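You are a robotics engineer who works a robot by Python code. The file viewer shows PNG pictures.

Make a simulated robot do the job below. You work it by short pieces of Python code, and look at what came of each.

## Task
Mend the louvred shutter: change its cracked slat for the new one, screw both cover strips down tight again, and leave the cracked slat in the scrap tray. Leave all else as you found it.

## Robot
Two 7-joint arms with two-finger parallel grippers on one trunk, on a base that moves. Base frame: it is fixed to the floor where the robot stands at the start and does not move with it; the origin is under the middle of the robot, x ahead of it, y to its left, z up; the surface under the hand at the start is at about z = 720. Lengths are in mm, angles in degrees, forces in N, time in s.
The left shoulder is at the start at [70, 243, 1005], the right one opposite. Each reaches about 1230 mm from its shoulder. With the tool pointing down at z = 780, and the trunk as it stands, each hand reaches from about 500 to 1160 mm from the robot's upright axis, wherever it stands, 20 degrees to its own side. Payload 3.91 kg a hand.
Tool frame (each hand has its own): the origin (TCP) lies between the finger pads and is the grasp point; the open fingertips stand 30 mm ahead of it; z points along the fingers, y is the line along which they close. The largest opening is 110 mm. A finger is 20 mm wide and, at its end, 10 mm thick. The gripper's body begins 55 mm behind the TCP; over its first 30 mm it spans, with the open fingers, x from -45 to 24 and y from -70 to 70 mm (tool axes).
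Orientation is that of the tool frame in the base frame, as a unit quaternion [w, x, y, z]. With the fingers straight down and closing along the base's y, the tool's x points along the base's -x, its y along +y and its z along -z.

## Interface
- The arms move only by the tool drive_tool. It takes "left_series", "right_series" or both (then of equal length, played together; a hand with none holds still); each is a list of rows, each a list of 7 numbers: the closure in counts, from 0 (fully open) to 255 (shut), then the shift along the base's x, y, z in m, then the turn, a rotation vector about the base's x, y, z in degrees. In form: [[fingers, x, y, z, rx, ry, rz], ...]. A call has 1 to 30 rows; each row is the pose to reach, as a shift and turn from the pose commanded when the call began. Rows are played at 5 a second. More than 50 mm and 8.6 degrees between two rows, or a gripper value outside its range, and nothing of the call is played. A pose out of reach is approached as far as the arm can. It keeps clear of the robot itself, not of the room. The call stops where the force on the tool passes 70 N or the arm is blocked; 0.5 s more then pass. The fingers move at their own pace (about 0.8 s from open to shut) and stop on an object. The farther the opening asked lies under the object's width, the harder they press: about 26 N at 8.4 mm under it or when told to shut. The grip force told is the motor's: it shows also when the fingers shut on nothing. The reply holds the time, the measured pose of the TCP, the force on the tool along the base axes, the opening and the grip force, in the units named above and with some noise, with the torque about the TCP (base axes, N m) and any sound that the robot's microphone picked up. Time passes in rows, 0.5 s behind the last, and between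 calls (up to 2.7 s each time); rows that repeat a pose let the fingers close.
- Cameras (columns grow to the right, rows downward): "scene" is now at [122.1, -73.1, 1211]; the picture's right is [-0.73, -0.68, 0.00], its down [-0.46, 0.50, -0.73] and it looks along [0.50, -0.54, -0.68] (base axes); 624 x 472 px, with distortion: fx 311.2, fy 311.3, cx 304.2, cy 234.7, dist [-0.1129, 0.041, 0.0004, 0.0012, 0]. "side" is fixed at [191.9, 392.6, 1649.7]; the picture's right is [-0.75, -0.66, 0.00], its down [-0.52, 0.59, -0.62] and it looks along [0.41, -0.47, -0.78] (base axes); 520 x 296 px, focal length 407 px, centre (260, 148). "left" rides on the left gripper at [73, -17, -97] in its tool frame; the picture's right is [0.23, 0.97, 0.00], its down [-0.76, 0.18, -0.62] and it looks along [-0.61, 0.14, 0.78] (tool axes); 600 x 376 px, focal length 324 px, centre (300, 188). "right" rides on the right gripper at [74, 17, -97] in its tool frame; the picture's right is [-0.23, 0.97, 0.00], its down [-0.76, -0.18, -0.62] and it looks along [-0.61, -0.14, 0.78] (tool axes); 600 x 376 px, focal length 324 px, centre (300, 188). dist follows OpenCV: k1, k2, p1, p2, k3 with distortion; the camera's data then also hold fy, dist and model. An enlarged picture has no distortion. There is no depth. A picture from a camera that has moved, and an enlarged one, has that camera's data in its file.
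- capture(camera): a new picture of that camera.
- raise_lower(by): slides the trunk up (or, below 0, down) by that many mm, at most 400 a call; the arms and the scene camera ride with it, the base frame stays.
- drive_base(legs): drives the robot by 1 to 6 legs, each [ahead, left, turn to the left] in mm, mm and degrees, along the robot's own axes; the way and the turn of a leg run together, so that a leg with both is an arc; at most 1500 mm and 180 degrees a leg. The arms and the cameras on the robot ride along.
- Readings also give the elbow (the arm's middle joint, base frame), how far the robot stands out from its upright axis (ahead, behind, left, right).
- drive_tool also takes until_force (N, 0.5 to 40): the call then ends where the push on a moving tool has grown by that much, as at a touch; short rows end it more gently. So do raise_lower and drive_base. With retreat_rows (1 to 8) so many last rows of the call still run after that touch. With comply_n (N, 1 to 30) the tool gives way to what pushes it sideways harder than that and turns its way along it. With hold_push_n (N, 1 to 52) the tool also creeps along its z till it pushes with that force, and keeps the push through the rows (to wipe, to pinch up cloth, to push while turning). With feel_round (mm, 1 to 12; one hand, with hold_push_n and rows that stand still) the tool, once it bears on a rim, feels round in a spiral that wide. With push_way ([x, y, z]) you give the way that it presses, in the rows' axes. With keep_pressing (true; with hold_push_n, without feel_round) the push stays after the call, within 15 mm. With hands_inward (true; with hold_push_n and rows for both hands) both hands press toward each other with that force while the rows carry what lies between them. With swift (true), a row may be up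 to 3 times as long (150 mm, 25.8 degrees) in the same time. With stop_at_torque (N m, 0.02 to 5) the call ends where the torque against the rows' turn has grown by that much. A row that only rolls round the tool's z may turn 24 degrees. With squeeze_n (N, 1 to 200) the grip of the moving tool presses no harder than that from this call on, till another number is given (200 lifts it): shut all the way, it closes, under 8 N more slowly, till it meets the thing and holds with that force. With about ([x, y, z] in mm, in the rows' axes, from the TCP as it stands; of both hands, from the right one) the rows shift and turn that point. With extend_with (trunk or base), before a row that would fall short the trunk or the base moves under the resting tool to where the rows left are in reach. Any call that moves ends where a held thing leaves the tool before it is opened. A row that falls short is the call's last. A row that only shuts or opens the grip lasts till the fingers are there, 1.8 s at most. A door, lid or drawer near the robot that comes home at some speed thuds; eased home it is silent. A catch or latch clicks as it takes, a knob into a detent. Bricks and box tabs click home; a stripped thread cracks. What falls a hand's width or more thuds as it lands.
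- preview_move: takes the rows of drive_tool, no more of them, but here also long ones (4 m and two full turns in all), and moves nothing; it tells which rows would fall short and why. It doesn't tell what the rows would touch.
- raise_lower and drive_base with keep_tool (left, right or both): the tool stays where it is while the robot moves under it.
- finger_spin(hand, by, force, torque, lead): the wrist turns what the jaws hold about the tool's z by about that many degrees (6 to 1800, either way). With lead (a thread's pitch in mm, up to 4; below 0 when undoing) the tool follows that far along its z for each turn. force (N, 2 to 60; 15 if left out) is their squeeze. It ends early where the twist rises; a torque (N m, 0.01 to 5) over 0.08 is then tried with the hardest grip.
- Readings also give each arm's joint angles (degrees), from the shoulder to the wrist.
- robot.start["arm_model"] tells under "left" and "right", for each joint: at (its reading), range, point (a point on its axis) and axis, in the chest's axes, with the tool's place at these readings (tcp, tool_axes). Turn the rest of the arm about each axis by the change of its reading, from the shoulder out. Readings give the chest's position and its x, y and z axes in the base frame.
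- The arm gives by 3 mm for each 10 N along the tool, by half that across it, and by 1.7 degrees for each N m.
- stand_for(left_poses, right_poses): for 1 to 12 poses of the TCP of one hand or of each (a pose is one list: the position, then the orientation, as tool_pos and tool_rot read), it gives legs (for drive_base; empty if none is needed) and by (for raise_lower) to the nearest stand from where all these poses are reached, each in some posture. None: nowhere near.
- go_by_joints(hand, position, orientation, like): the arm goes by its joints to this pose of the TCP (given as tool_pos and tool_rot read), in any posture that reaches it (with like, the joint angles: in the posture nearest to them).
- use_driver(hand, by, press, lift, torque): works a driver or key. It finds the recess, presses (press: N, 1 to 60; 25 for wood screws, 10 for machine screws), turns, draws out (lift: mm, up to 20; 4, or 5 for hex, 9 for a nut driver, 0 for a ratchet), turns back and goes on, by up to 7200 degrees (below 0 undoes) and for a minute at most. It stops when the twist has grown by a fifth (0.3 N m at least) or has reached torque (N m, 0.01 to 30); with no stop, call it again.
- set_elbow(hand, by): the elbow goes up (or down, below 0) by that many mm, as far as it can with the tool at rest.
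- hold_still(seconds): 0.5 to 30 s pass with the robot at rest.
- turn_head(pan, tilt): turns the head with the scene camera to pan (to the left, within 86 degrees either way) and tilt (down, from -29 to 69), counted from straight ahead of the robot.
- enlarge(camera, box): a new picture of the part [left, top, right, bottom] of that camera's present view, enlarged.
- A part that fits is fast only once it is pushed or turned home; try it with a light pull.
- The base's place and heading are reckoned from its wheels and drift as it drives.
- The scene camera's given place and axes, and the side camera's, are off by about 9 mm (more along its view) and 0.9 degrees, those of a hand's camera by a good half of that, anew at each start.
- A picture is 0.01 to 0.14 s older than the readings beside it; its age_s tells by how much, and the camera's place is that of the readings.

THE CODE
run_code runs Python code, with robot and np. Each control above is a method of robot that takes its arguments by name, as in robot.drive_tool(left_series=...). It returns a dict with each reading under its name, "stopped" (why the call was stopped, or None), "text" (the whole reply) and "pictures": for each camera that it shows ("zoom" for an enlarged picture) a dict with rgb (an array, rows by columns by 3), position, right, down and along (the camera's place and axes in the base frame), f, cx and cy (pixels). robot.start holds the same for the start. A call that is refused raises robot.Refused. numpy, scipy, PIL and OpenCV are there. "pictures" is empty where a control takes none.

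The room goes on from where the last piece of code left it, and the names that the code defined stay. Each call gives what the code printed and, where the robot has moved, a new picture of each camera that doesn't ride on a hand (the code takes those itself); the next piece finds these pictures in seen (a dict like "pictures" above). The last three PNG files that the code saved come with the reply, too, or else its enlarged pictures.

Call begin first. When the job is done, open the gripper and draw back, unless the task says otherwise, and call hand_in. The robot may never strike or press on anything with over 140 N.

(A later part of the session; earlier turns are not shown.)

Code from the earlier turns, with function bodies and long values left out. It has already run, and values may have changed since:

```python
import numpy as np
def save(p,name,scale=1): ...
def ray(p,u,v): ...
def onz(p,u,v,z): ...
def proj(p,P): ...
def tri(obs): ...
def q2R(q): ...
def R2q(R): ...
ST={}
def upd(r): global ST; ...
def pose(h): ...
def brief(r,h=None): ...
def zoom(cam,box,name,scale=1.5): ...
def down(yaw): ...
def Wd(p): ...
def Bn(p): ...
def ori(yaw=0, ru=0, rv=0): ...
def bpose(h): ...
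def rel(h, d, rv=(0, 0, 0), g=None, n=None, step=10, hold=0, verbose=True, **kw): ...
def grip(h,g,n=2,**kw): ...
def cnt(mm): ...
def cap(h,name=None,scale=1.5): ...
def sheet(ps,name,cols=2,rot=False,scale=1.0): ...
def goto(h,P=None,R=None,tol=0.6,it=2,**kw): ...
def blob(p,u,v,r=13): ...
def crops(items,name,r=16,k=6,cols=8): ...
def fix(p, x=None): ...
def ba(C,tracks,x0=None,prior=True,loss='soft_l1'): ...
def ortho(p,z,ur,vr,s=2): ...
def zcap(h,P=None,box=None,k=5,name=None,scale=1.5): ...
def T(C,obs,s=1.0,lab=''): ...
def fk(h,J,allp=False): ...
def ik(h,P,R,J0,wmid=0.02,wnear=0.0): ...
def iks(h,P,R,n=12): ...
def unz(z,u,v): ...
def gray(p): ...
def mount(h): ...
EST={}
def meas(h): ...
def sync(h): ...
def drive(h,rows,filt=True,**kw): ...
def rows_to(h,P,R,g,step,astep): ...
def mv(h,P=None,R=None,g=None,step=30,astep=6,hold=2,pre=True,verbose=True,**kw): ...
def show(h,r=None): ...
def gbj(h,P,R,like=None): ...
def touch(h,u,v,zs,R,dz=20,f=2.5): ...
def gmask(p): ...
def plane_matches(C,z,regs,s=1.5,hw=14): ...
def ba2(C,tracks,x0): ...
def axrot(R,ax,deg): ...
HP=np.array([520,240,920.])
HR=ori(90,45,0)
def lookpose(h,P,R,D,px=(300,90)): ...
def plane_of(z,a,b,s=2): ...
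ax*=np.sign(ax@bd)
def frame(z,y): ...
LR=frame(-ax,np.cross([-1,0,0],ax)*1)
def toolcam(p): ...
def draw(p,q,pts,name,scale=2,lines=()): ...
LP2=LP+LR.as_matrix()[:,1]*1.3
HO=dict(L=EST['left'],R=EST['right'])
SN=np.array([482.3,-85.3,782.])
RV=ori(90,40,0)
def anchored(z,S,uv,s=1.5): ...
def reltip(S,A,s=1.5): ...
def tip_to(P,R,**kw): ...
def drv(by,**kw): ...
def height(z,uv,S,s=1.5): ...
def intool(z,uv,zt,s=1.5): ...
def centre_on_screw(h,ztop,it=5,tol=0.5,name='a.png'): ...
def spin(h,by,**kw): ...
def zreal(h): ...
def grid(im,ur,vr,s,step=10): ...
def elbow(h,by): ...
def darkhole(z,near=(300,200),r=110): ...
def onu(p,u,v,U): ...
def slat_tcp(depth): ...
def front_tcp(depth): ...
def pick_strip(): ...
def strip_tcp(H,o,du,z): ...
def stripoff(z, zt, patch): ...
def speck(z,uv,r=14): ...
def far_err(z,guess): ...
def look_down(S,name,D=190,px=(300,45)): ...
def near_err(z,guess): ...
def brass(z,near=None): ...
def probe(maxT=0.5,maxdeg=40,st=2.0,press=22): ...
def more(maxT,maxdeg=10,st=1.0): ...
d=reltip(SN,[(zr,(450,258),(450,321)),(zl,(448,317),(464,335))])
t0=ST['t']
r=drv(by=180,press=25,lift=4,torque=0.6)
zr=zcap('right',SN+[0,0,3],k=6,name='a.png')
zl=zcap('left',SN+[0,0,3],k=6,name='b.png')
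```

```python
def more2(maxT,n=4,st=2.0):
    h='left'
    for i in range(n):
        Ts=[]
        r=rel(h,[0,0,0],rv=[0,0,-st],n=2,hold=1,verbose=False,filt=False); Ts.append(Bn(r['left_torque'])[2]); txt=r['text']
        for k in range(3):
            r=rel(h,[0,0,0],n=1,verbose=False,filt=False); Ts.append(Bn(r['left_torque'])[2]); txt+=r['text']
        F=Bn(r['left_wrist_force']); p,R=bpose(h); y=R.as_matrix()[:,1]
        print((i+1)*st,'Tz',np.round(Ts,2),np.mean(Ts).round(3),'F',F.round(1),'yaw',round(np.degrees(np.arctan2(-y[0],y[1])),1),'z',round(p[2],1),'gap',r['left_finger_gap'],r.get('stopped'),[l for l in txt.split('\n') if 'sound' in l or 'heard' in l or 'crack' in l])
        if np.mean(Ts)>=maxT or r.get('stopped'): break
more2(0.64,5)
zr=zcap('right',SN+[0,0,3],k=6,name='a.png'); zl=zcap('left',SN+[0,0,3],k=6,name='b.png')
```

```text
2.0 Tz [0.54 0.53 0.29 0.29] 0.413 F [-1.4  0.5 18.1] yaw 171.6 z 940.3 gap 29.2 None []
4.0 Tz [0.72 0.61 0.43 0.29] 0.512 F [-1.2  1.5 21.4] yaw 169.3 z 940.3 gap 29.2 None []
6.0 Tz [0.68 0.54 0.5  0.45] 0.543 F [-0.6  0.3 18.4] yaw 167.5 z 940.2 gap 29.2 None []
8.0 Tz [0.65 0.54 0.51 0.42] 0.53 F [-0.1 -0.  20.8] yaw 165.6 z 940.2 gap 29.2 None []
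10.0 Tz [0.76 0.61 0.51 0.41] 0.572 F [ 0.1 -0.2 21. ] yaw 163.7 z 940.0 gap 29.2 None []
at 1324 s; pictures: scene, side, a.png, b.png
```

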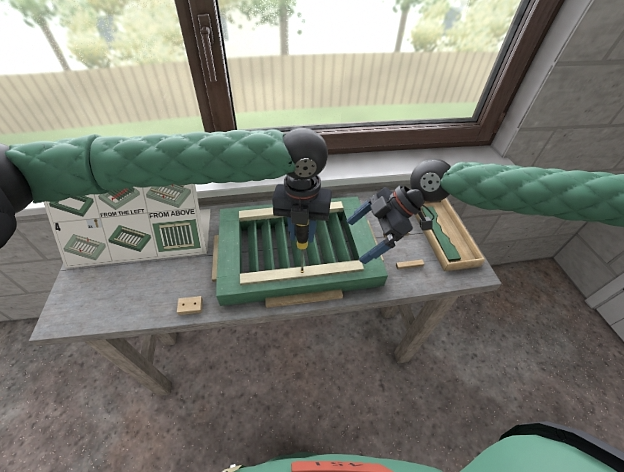

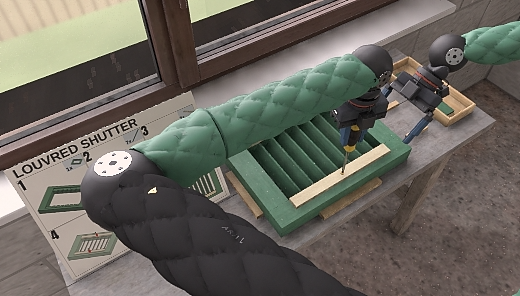

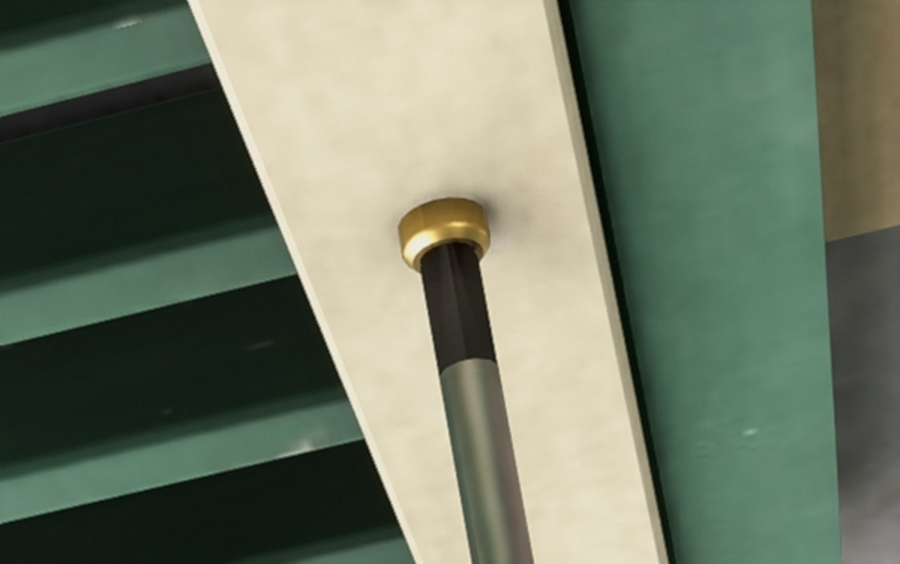

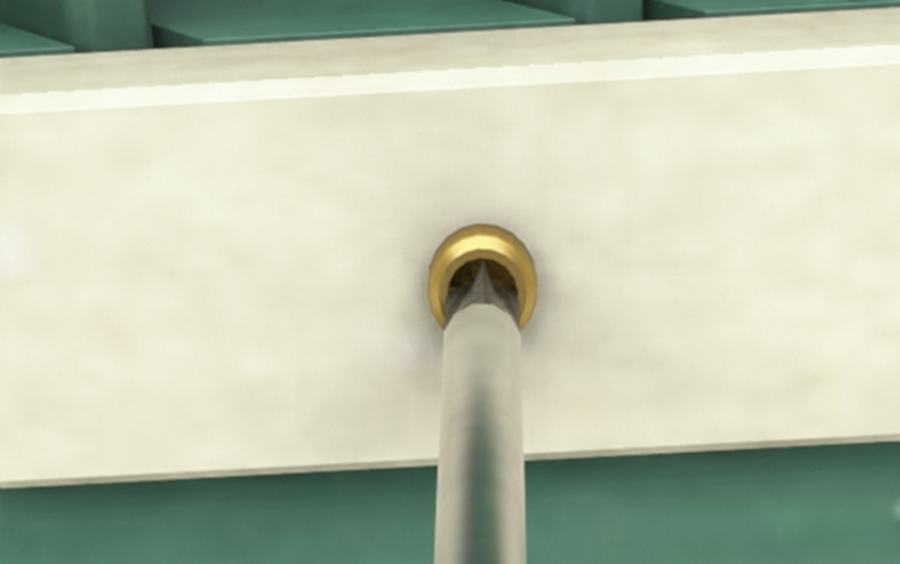

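```python
r=rel('left',[0,0,0],n=1,filt=False)
more2(0.62,6,1.0)
```

```text
left B [481.  -85.5 940. ] est [482.  -86.8 939.8] z [-0.014, -0.002, -1.0] y [-0.283, -0.959, 0.006] F [-0.  -0.2 20.8] T [ 0.01 -0.07  0.41] gap 29.2 gf 25.7
    J [80, 22, -92, 114, 79, -88, -105] elb [ 451.  416. 1161.]  
1.0 Tz [0.59 0.4  0.33 0.28] 0.4 F [-0.3 -1.3 18.6] yaw 162.5 z 940.0 gap 29.2 None []
2.0 Tz [0.71 0.74 0.68 0.8 ] 0.732 F [-0.   0.1 21.3] yaw 162.0 z 939.4 gap 29.2 None []
at 1328 s; pictures: scene, side
```

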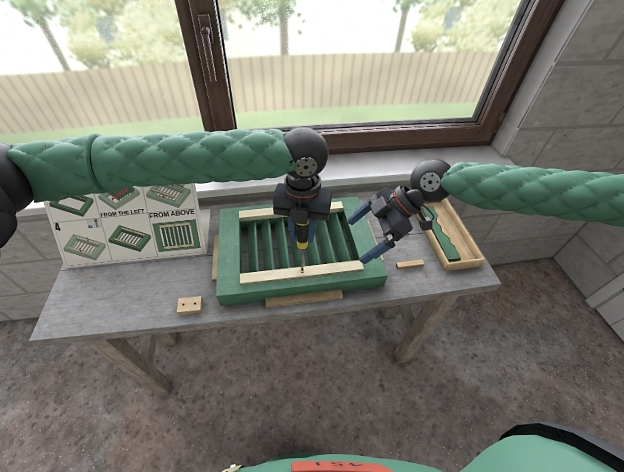

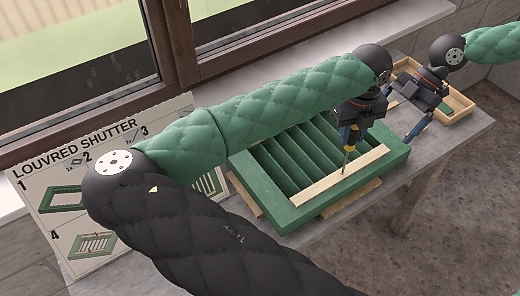

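```python
rel('left',[0,0,0],rv=[0,0,2.5],n=2,hold=1,filt=False)
rel('left',[0,0,8],n=4,hold=1,filt=False)
rel('left',[0,0,16],n=4,hold=2,filt=False)
sync('left')
zr=zcap('right',SN+[0,0,3],k=6,name='a.png'); zl=zcap('left',SN+[0,0,3],k=6,name='b.png')
show('left'); print(HO); print(HP,HR.as_matrix().round(2),LP2,LR.as_matrix().round(3),ax)
```

```text
left B [480.7 -85.8 939.4] est [482.  -86.8 939.8] z [-0.018, 0.004, -1.0] y [-0.289, -0.957, 0.001] F [ 0.3  0.3 19.9] T [-0.02  0.04 -0.02] gap 29.2 gf 26.1
    J [80, 22, -92, 114, 79, -88, -105] elb [ 451.  415. 1156.]  
left B [480.6 -85.8 939.4] est [482.  -86.8 947.8] z [-0.016, 0.0, -1.0] y [-0.281, -0.96, 0.004] F [ 0.9 -0.6  0.9] T [-0.02 -0.12  0.08] gap 29.2 gf 25.8
    J [80, 22, -92, 114, 79, -88, -105] elb [ 454.  416. 1157.]  
left B [480.3 -85.7 956.1] est [482.  -86.8 963.8] z [-0.004, 0.006, -1.0] y [-0.279, -0.96, -0.005] F [  3.7   0.1 -16.5] T [ 0.17 -0.45  0.21] gap 29.3 gf 26.3
    J [81, 22, -92, 115, 80, -89, -104] elb [ 455.  418. 1165.]  
left B [480.3 -85.7 956.1] est [481.4 -86.8 956.6] z [-0.004, 0.006, -1.0] y [-0.279, -0.96, -0.005] F [  3.7   0.1 -16.5] T [ 0.17 -0.45  0.21] gap 29.3 gf 26.3
    J [81, 22, -92, 115, 80, -89, -104] elb [ 455.  418. 1165.]  
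{'L': (array([519.83, 262.27, 916.63]), Rotation.from_matrix(array([[-1.  ,  0.  , -0.  ],
                            [ 0.  ,  0.76, -0.66],
                            [ 0.  , -0.66, -0.76]]))), 'R': (array([519.94, 240.15, 919.52]), Rotation.from_matrix(array([[ 0.  , -1.  ,  0.  ],
                            [-0.71, -0.  ,  0.71],
                            [-0.71, -0.  , -0.71]])))}
[520. 240. 920.] [[-0.   -1.    0.  ]
 [-0.71  0.    0.71]
 [-0.71  0.   -0.71]] [519.91 262.12 916.02] [[-1.    0.   -0.  ]
 [ 0.    0.76 -0.66]
 [ 0.   -0.66 -0.76]] [0.   0.66 0.75]
at 1331 s; pictures: scene, side, a.png, b.png
```

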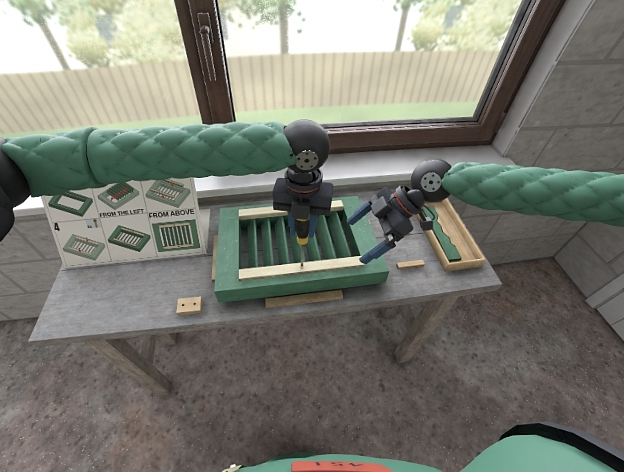

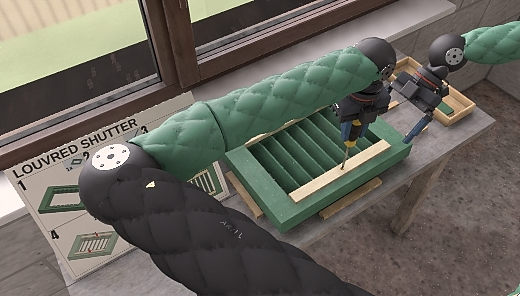

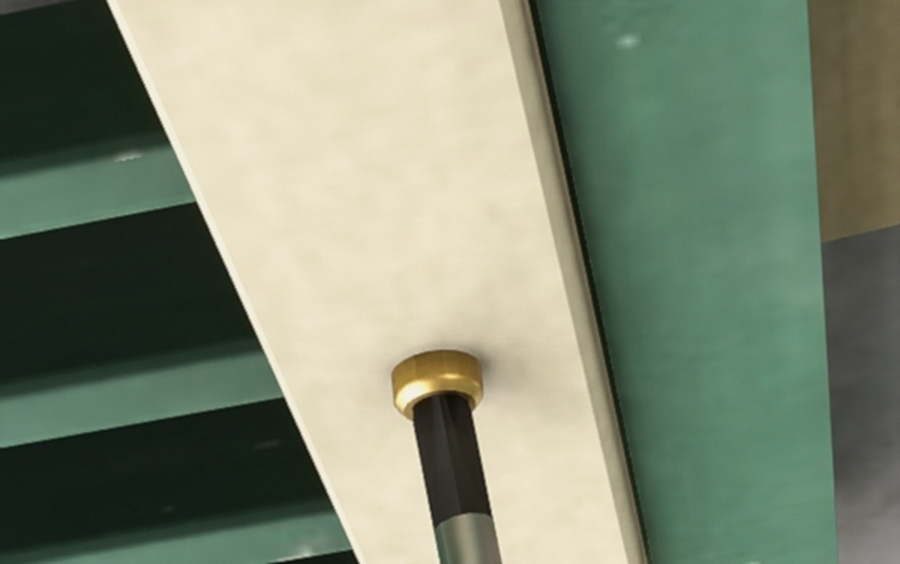

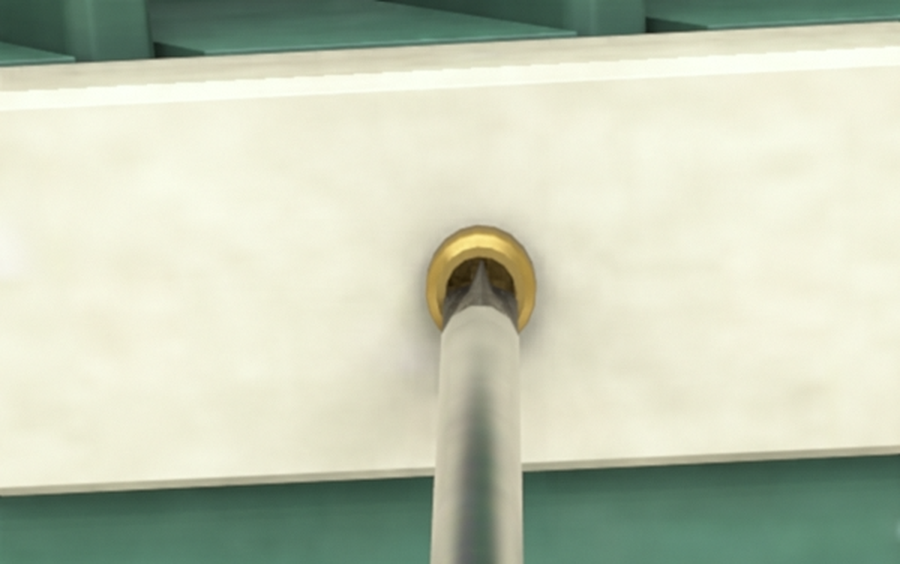

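```python
rel('left',[0,0,-19],n=10,hold=2,filt=False)
rel('left',[0,0,-5],n=3,hold=2,filt=False)
sync('left')
zr=zcap('right',SN+[0,0,3],k=6,name='a.png'); zl=zcap('left',SN+[0,0,3],k=6,name='b.png')
```

```text
left B [480.9 -86.7 943. ] est [481.4 -86.8 937.6] z [-0.016, 0.008, -1.0] y [-0.289, -0.957, -0.003] F [-0.7  0.3  2.7] T [ 0.09 -0.01  0.  ] gap 29.2 gf 26.2
    J [80, 22, -92, 114, 80, -89, -105] elb [ 456.  414. 1158.]  
left B [481.1 -86.3 942.9] est [481.4 -86.8 932.6] z [-0.018, 0.004, -1.0] y [-0.287, -0.958, 0.001] F [-0.4  0.3 15.1] T [0.1  0.02 0.05] gap 29.2 gf 25.7
    J [80, 22, -92, 114, 80, -89, -105] elb [ 454.  413. 1156.]
at 1334 s; pictures: scene, side, a.png, b.png
```

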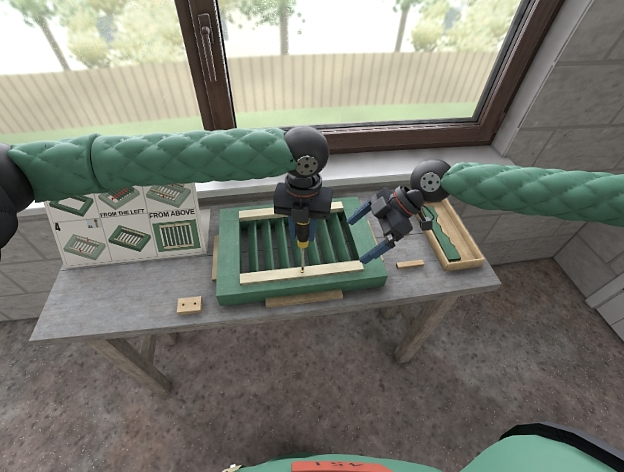

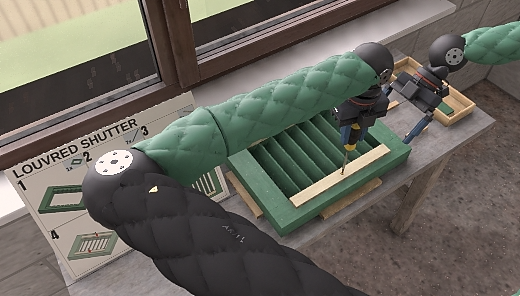

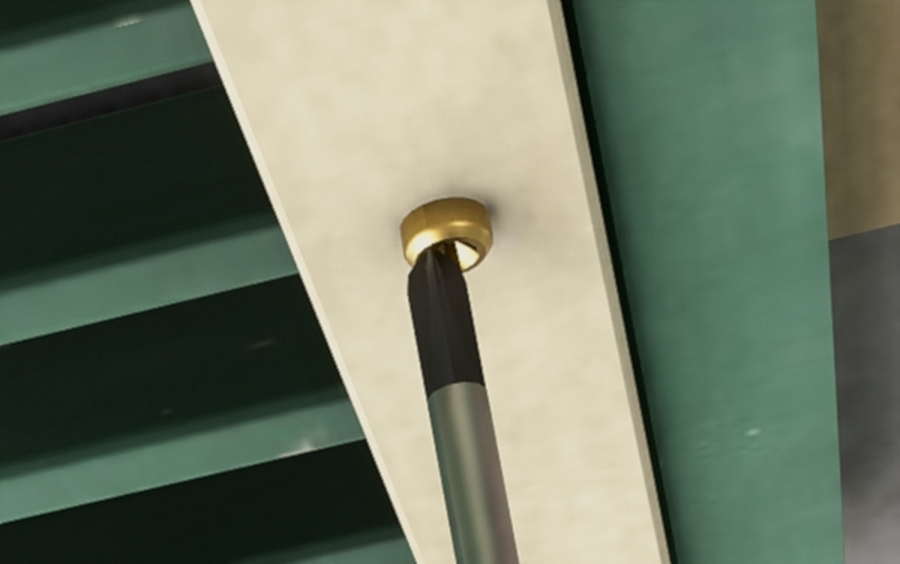

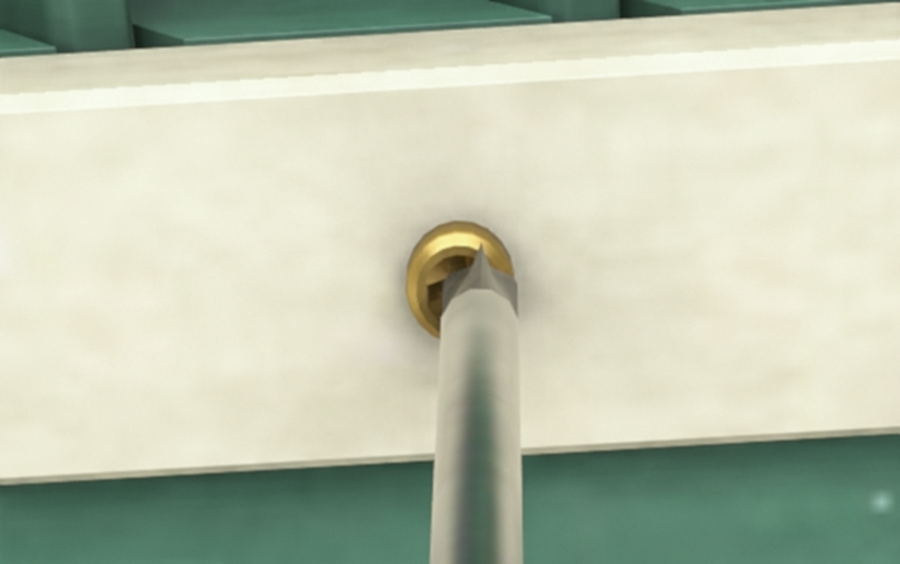

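```python
r=rel('left',[0,0,6],n=3,hold=1,filt=False)
r=rel('left',[0,0,10],n=5,hold=2,filt=False,until_force=5)
sync('left')
zr=zcap('right',SN+[0,0,3],k=6,name='a.png')
zoom('scene',[205,180,400,325],'b.png')
```

```text
left B [481.2 -86.1 943. ] est [481.4 -86.6 948.9] z [-0.018, 0.002, -1.0] y [-0.287, -0.958, 0.003] F [-0.1  0.2  1.5] T [-0.06 -0.01  0.01] gap 29.2 gf 25.9
    J [80, 22, -92, 114, 80, -88, -105] elb [ 451.  415. 1161.]  
left B [480.2 -86.2 948.8] est [481.4 -86.6 958.9] z [-0.018, 0.004, -1.0] y [-0.287, -0.958, 0.001] F [-1.8  0.4 -1.3] T [ 0.01 -0.01  0.03] gap 29.2 gf 26.0
    J [80, 22, -92, 114, 80, -89, -105] elb [ 454.  415. 1164.]
at 1337 s; pictures: scene, side, a.png, b.png
```

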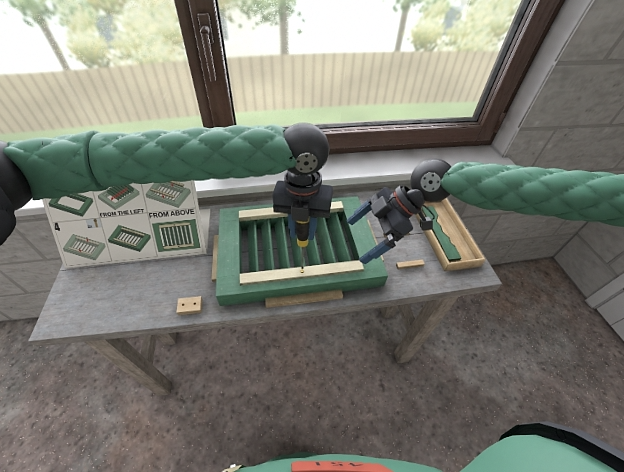

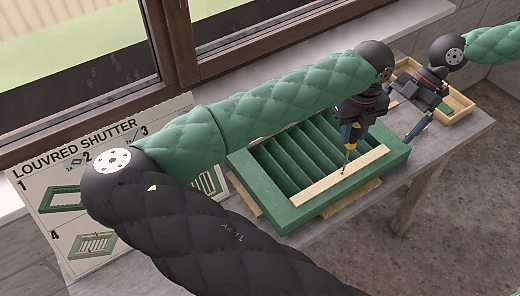

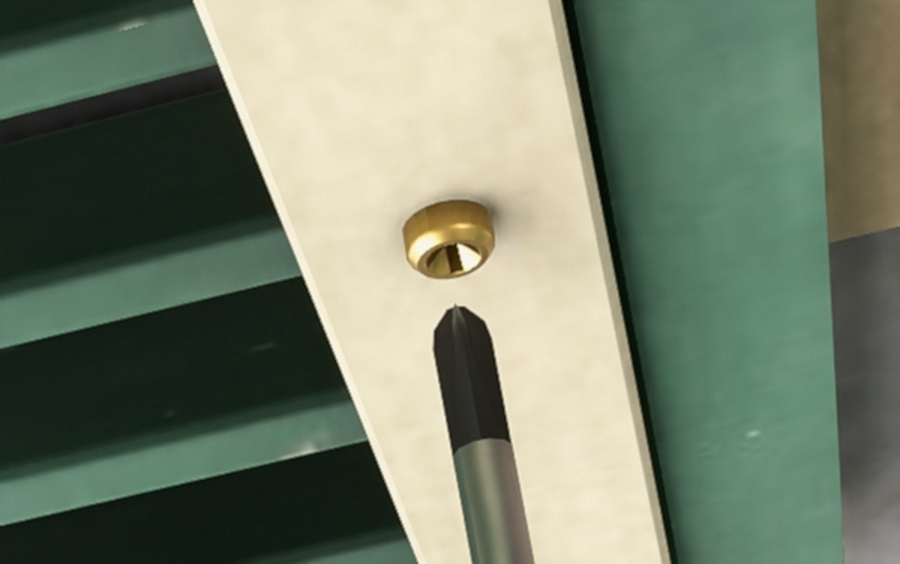

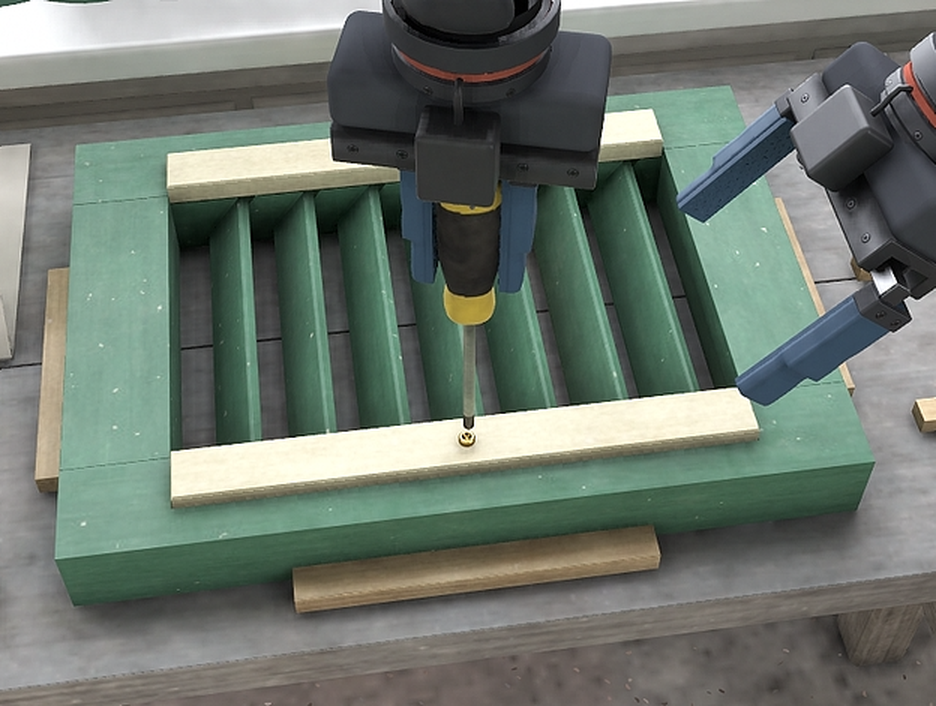

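```python
mv('left',[481,-86,1000],ori(-170),step=10,hold=0)
mv('left',[490,20,1005],ori(-85),step=12,astep=8,hold=0)
mv('left',[505,170,1005],ori(0),step=12,astep=8,hold=0)
mv('left',HO['L'][0]+[0,0,25],HO['L'][1],step=10,astep=5,hold=0)
mv('left',HO['L'][0],HO['L'][1],step=8,hold=4)
Rr=HO['R'][1]; zR=Rr.as_matrix()[:,2]
mv('right',[500,-100,1010],RV,step=25,hold=0)
mv('right',HO['R'][0]-110*zR,Rr,g=cnt(60),step=25,hold=4)
p=cap('right'); save(p,'a.png',1.5)
zoom('scene',[70,160,230,281],'b.png')
```

```text
left B [479.5 -85.9 998. ] est [ 481.  -86. 1000.] z [0.0, 0.0, -1.0] y [0.171, -0.985, 0.0] F [ 0.7 -0.2 -1.3] T [-0.01 -0.02  0.03] gap 29.2 gf 26.4
    J [82, 22, -88, 116, 83, -92, -78] elb [ 452.  417. 1179.]  
left B [ 491.8   20.9 1005.9] est [ 490.   20. 1005.] z [0.0, -0.003, -1.0] y [0.996, 0.088, 0.0] F [0.1 0.1 0. ] T [-0.01 -0.01  0.01] gap 29.2 gf 26.4
    J [79, 34, -84, 121, 82, -94, 1] elb [ 409.  519. 1167.]  
left B [ 507.1  171.2 1005.8] est [ 505.  170. 1005.] z [-0.006, -0.001, -1.0] y [0.001, 1.0, -0.001] F [-0.2  0.3 -1.5] T [-0.02  0.   -0.02] gap 29.2 gf 26.2
    J [76, 50, -79, 124, 82, -95, 72] elb [ 311.  636. 1160.]  
left B [521.2 261.4 939.4] est [519.8 262.3 941.6] z [-0.004, -0.649, -0.76] y [-0.007, 0.76, -0.649] F [ 0.2  0.1 -0.7] T [ 0.02 -0.03  0.  ] gap 29.2 gf 26.2
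    J [56, 67, -69, 117, 105, -58, 38] elb [ 151.  727. 1126.]  
left B [519.6 260.5 915.4] est [519.7 261.3 916.4] z [-0.002, -0.65, -0.76] y [-0.004, 0.76, -0.65] F [-0.8  0.4 -1.2] T [-0.02 -0.01  0.01] gap 29.2 gf 25.9
    J [55, 67, -69, 117, 104, -57, 37] elb [ 152.  730. 1118.]  
right B [ 500.9  -99.8 1011. ] est [ 500. -100. 1010.] z [0.001, 0.644, -0.765] y [-1.0, -0.0, -0.001] F [-0.7  0.1  0.4] T [ 0.04  0.   -0.03] gap 110.0 gf 0.1
    J [80, 57, -90, 125, 98, -50, -28] elb [ 275. -672. 1200.]  
right B [ 520.3  163.9 1000. ] est [519.9 162.9 997.9] z [0.002, 0.707, -0.708] y [-1.0, -0.0, -0.002] F [-0.8 -0.8 -0.1] T [-0.   -0.02  0.02] gap 60.2 gf 0.1
    J [81, 29, -92, 114, 83, -43, -6] elb [ 438. -469. 1166.]
at 1355 s; pictures: scene, side, a.png, b.png
```

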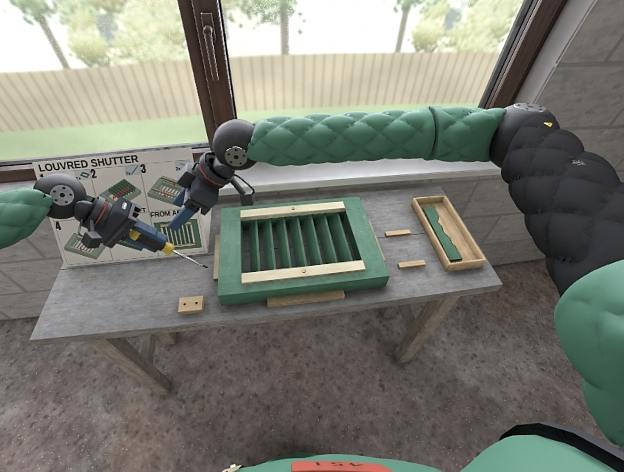

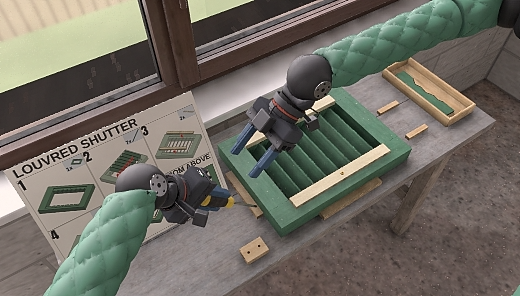

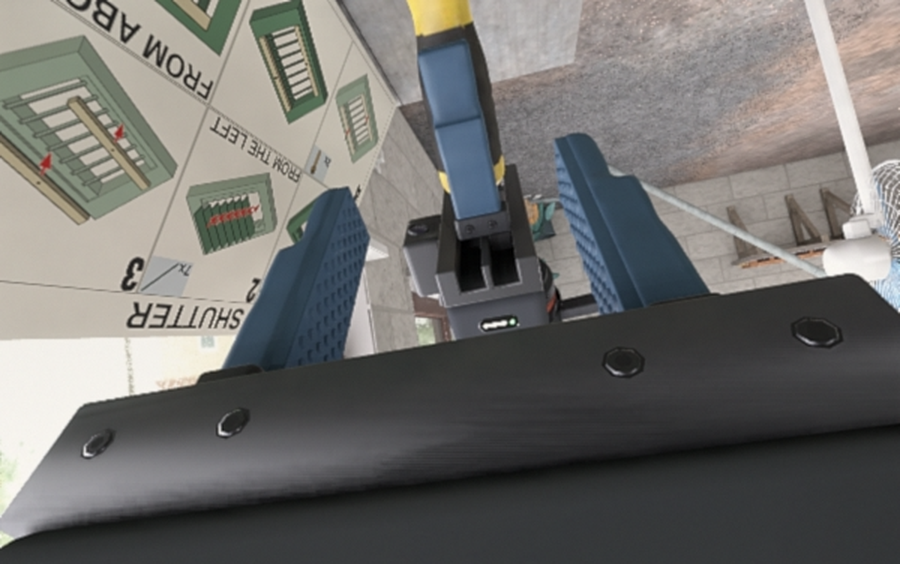

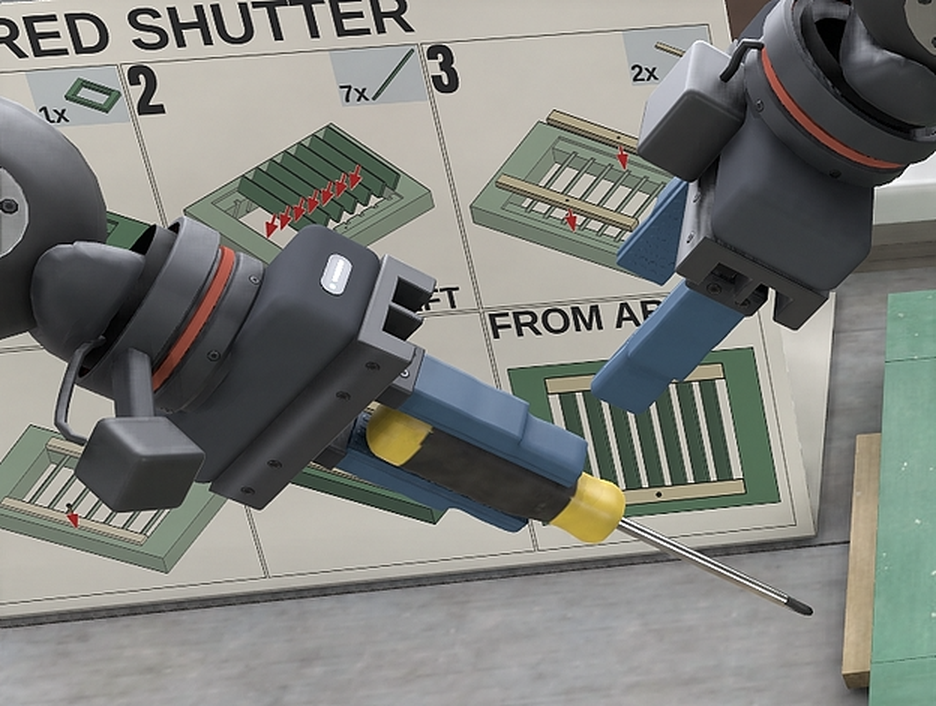

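```python
TIP=np.array([3.0,1.0,162.0])
axl=-EST['left'][1].as_matrix()[:,2]
PG=HO['R'][0]+axl*1.5
mv('right',PG-45*zR,Rr,g=cnt(58),step=12,hold=3)
r=mv('right',PG,Rr,g=cnt(58),step=6,hold=3,until_force=4)
p=cap('right'); save(p,'a.png',1.5)
zoom('scene',[110,190,210,265],'b.png'); show('left')
```

```text
right B [520.1 206.7 953.7] est [520.2 208.9 952.8] z [0.001, 0.703, -0.711] y [-1.0, 0.001, -0.001] F [ 0.7  0.4 -0.2] T [ 0.01 -0.02  0.  ] gap 58.1 gf 0.0
    J [78, 24, -94, 110, 79, -41, -4] elb [ 452. -423. 1142.]  
right B [519.1 240.1 919.5] est [520.  241.2 920.5] z [0.001, 0.703, -0.711] y [-1.0, 0.001, -0.001] F [-0.6  0.5 -0.6] T [0.02 0.01 0.  ] gap 58.1 gf 0.0
    J [76, 20, -94, 106, 76, -40, -3] elb [ 458. -390. 1118.]  
left B [518.9 261.3 915. ] est [519.7 261.3 916.4] z [-0.002, -0.651, -0.759] y [-0.004, 0.759, -0.651] F [ 0.3 -0.  -0.2] T [ 0.02 -0.    0.02] gap 29.2 gf 25.9
    J [55, 67, -70, 117, 104, -57, 38] elb [ 151.  728. 1119.]
at 1360 s; pictures: scene, side, a.png, b.png
```

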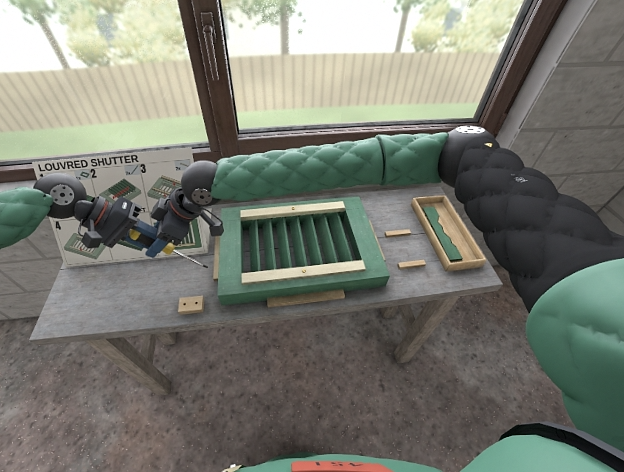

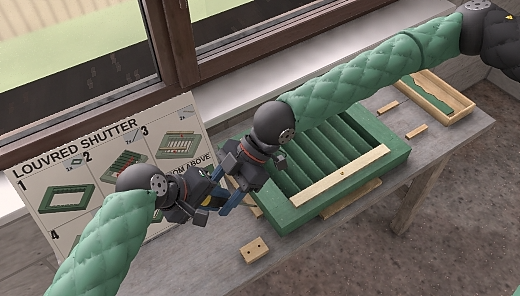

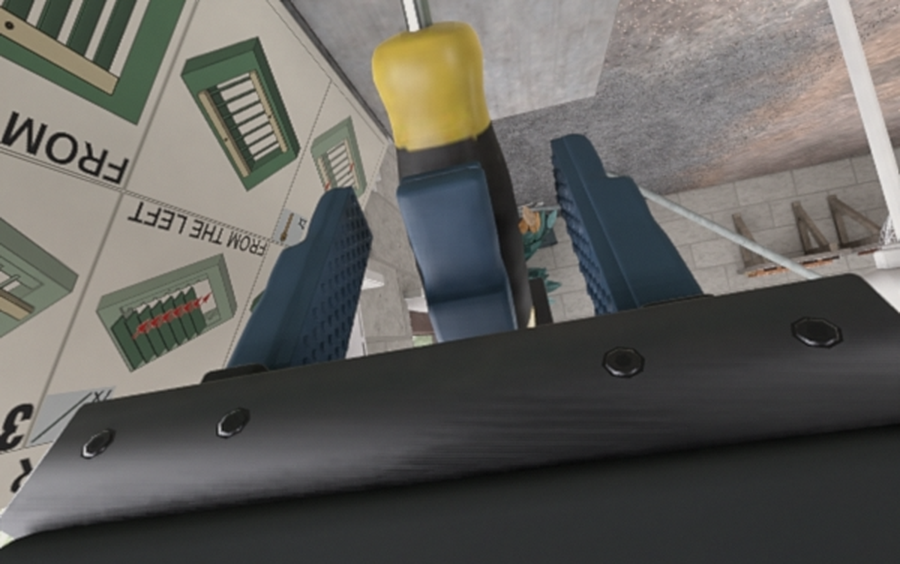

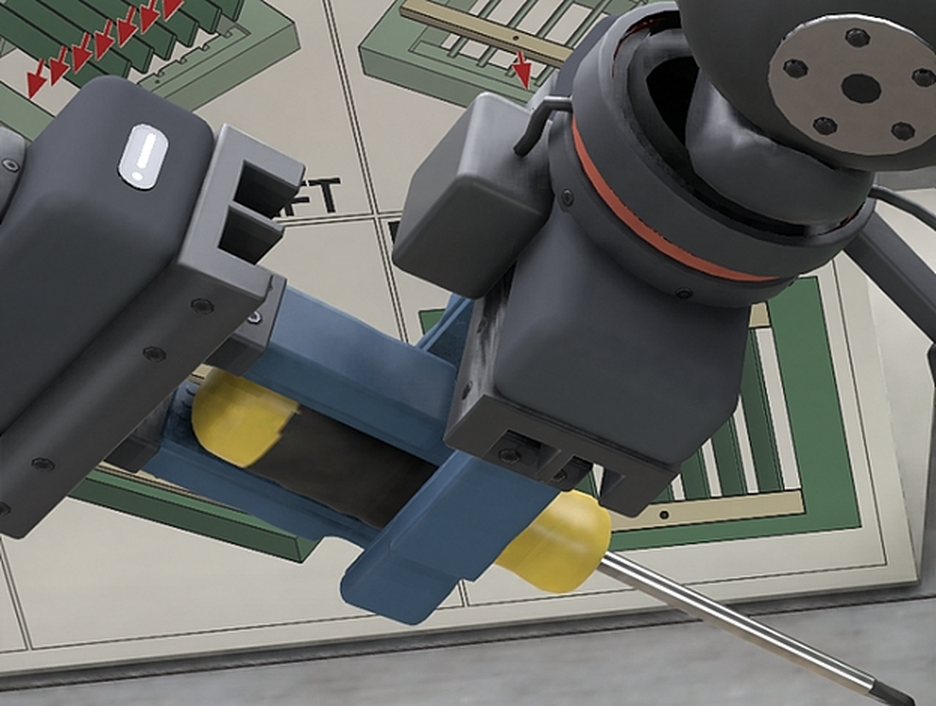

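```python
tc=toolcam(p)
for uv,zt in [((425,33),17),((445,140),6)]:
    print(onz(tc,uv[0]/1.5,uv[1]/1.5,zt))
grip('right',cnt(40),n=3)
grip('right',255,n=5,squeeze_n=200)
show('left')
p=cap('right'); save(p,'a.png',1.5)
zoom('scene',[110,190,210,265],'b.png');
```

```text
[46.06  4.61 17.  ]
[25.21  4.07  6.  ]
right B [519.4 240.1 919.6] est [520.  241.2 920.5] z [-0.002, 0.709, -0.706] y [-1.0, -0.002, 0.0] F [ 1.9 -0.2 -0.6] T [-0.01 -0.01  0.  ] gap 40.3 gf 0.1
    J [76, 20, -95, 106, 76, -39, -4] elb [ 455. -393. 1119.]  
right B [518.9 240.7 918.7] est [520.  241.2 920.5] z [-0.002, 0.711, -0.703] y [-1.0, -0.001, 0.001] F [-2.2 -0.7 -0.5] T [0.02 0.17 0.26] gap 32.7 gf 25.8
    J [76, 20, -95, 106, 76, -39, -3] elb [ 457. -391. 1120.]  
left B [519.2 261.5 915.2] est [519.7 261.3 916.4] z [-0.002, -0.651, -0.759] y [-0.006, 0.759, -0.651] F [1.7 1.6 0.2] T [-0.03 -0.12 -0.2 ] gap 29.2 gf 25.9
    J [55, 67, -70, 117, 104, -57, 37] elb [ 150.  727. 1120.]
at 1363 s; pictures: scene, side, a.png, b.png
```

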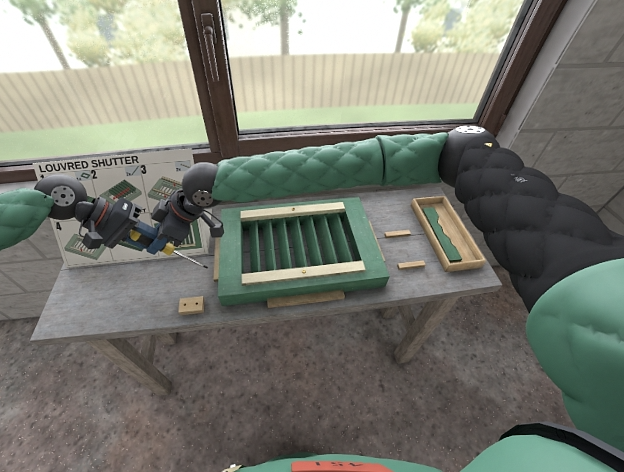

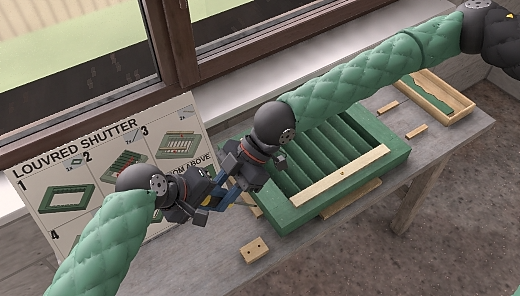

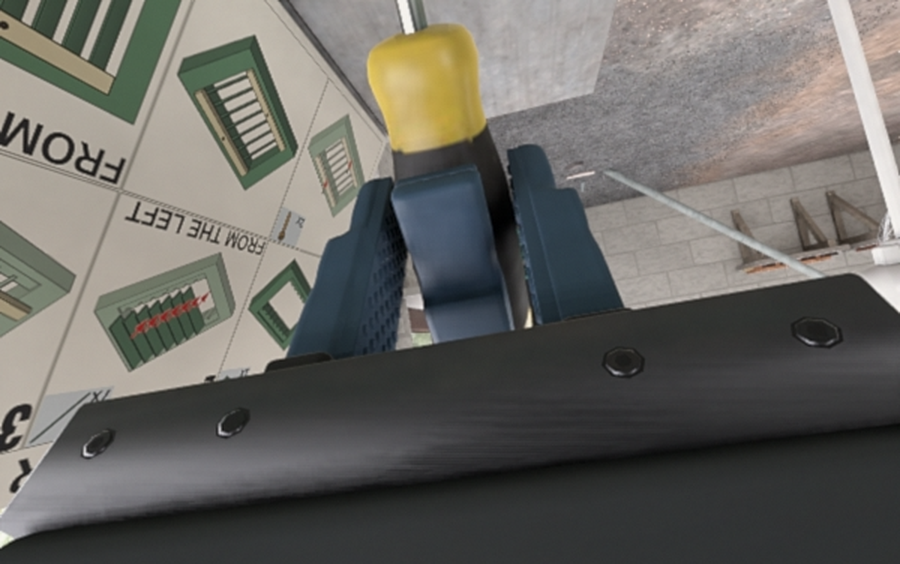

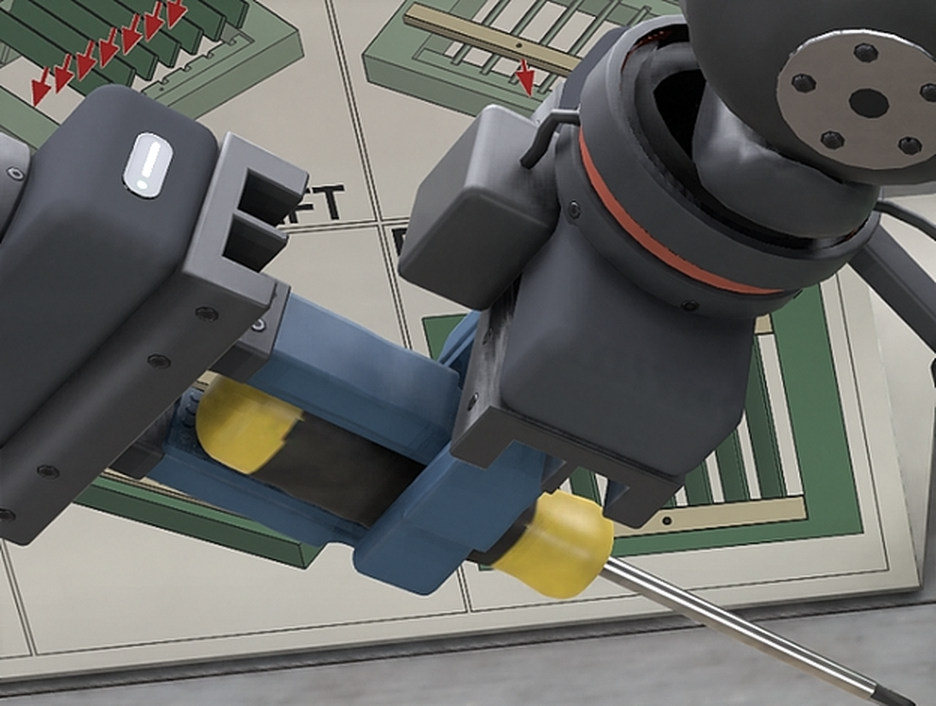

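```python
grip('left',cnt(28),n=3); show('right')
grip('left',cnt(33),n=3); show('right')
grip('left',cnt(38),n=3); show('right')
p=cap('right'); save(p,'a.png',1.5)
zoom('scene',[110,190,210,265],'b.png');
```

```text
left B [520.6 262.  914.9] est [519.7 261.3 916.4] z [-0.009, -0.653, -0.757] y [-0.002, 0.757, -0.654] F [ 1.3  2.2 -0.5] T [0.06 0.03 0.05] gap 29.5 gf 3.8
    J [55, 67, -70, 117, 104, -57, 37] elb [ 152.  727. 1120.]  
right B [519.3 240.2 919.2] est [520.  241.2 920.5] z [-0.002, 0.711, -0.703] y [-1.0, -0.001, 0.001] F [-0.4 -1.6 -0.5] T [-0.   -0.03 -0.05] gap 32.7 gf 25.8
    J [76, 20, -95, 106, 76, -39, -3] elb [ 458. -391. 1120.]  
left B [519.7 261.  914.4] est [519.7 261.3 916.4] z [-0.011, -0.652, -0.758] y [-0.003, 0.758, -0.652] F [ 0.9 -0.1  0.4] T [0.01 0.02 0.05] gap 32.7 gf 0.0
    J [55, 66, -70, 117, 104, -57, 37] elb [ 152.  727. 1120.]  
right B [520.7 240.7 918.8] est [520.  241.2 920.5] z [-0.002, 0.711, -0.703] y [-1.0, -0.001, 0.001] F [-0.5 -0.5  1.1] T [ 0.    0.02 -0.02] gap 32.7 gf 26.2
    J [76, 20, -95, 106, 76, -39, -3] elb [ 454. -391. 1120.]  
left B [519.4 261.2 914.3] est [519.7 261.3 916.4] z [-0.005, -0.655, -0.756] y [-0.0, 0.756, -0.655] F [-0.4 -0.   0.3] T [0.01 0.01 0.  ] gap 37.5 gf 0.1
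    J [55, 67, -70, 117, 104, -57, 37] elb [ 153.  726. 1118.]  
right B [520.7 240.7 918.8] est [520.  241.2 920.5] z [-0.002, 0.711, -0.703] y [-1.0, -0.001, 0.001] F [-1.   0.2  0.1] T [-0.01 -0.02  0.01] gap 32.7 gf 26.3
    J [76, 20, -95, 106, 76, -39, -3] elb [ 454. -391. 1120.]
at 1366 s; pictures: scene, side, a.png, b.png
```

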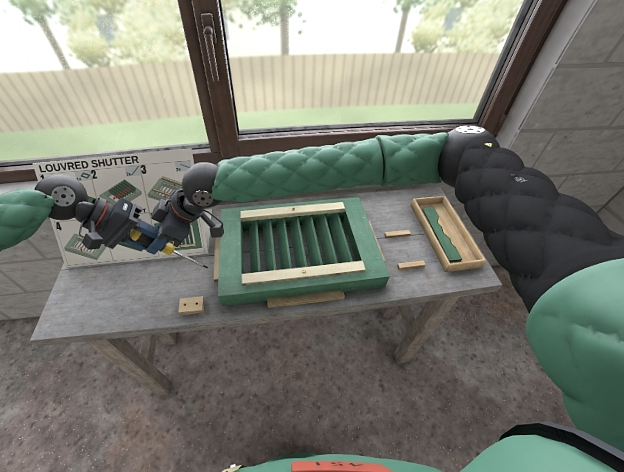

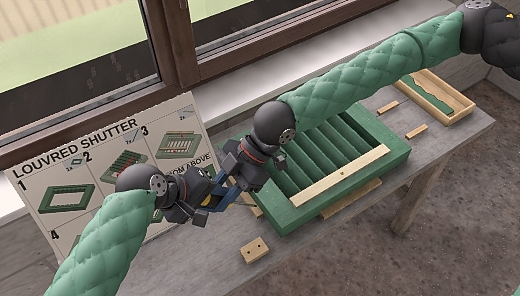

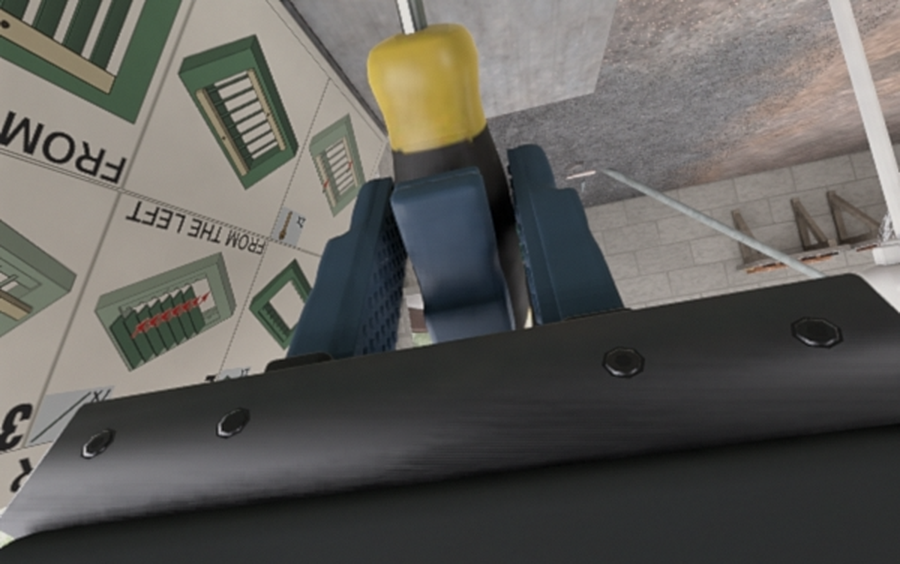

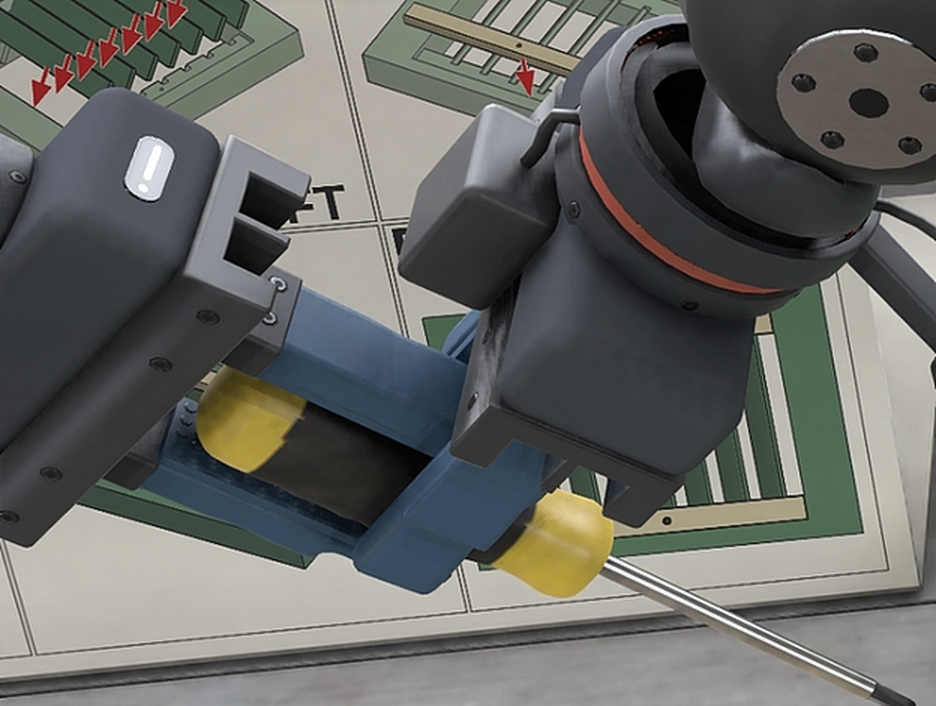

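```python
grip('left',cnt(46),n=2)
sync('left')
r=mv('left',EST['left'][0]+axl*95,None,step=6,hold=1,until_force=4)
show('right')
if not r.get('stopped'):
    mv('left',[480,520,1020],ori(0),g=cnt(60),step=20,astep=5)
p=cap('right'); save(p,'a.png',1.5)
zoom('scene',[110,190,210,265],'b.png');
```

```text
left B [519.3 261.4 914.7] est [519.7 261.3 916.4] z [-0.005, -0.655, -0.756] y [-0.0, 0.756, -0.655] F [ 0.8 -1.1 -0.7] T [ 0.01  0.03 -0.01] gap 45.5 gf 0.1
    J [55, 67, -70, 117, 104, -57, 37] elb [ 153.  726. 1118.]  
left B [519.7 325.5 987.6] est [521.1 322.7 986.4] z [-0.005, -0.655, -0.756] y [-0.0, 0.756, -0.655] F [ 0.3 -0.5 -0.5] T [ 0.02  0.06 -0.02] gap 45.5 gf 0.0
    J [57, 73, -65, 117, 112, -63, 33] elb [ 118.  748. 1160.]  
right B [520.5 240.6 918.9] est [520.  241.2 920.5] z [-0.002, 0.711, -0.703] y [-1.0, -0.001, 0.001] F [-0.7 -0.2  0.3] T [-0.02  0.03 -0.01] gap 32.7 gf 25.5
    J [76, 20, -95, 106, 76, -39, -4] elb [ 457. -397. 1116.]  
left B [ 479.7  519.7 1021.9] est [ 480.   520.2 1020.8] z [-0.0, 0.002, -1.0] y [0.003, 1.0, 0.002] F [ 0.  -0.5  0.2] T [0.   0.03 0.04] gap 59.4 gf 0.1
    J [62, 83, -64, 119, 86, -90, 35] elb [  41.  772. 1220.]
at 1373 s; pictures: scene, side, a.png, b.png
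```

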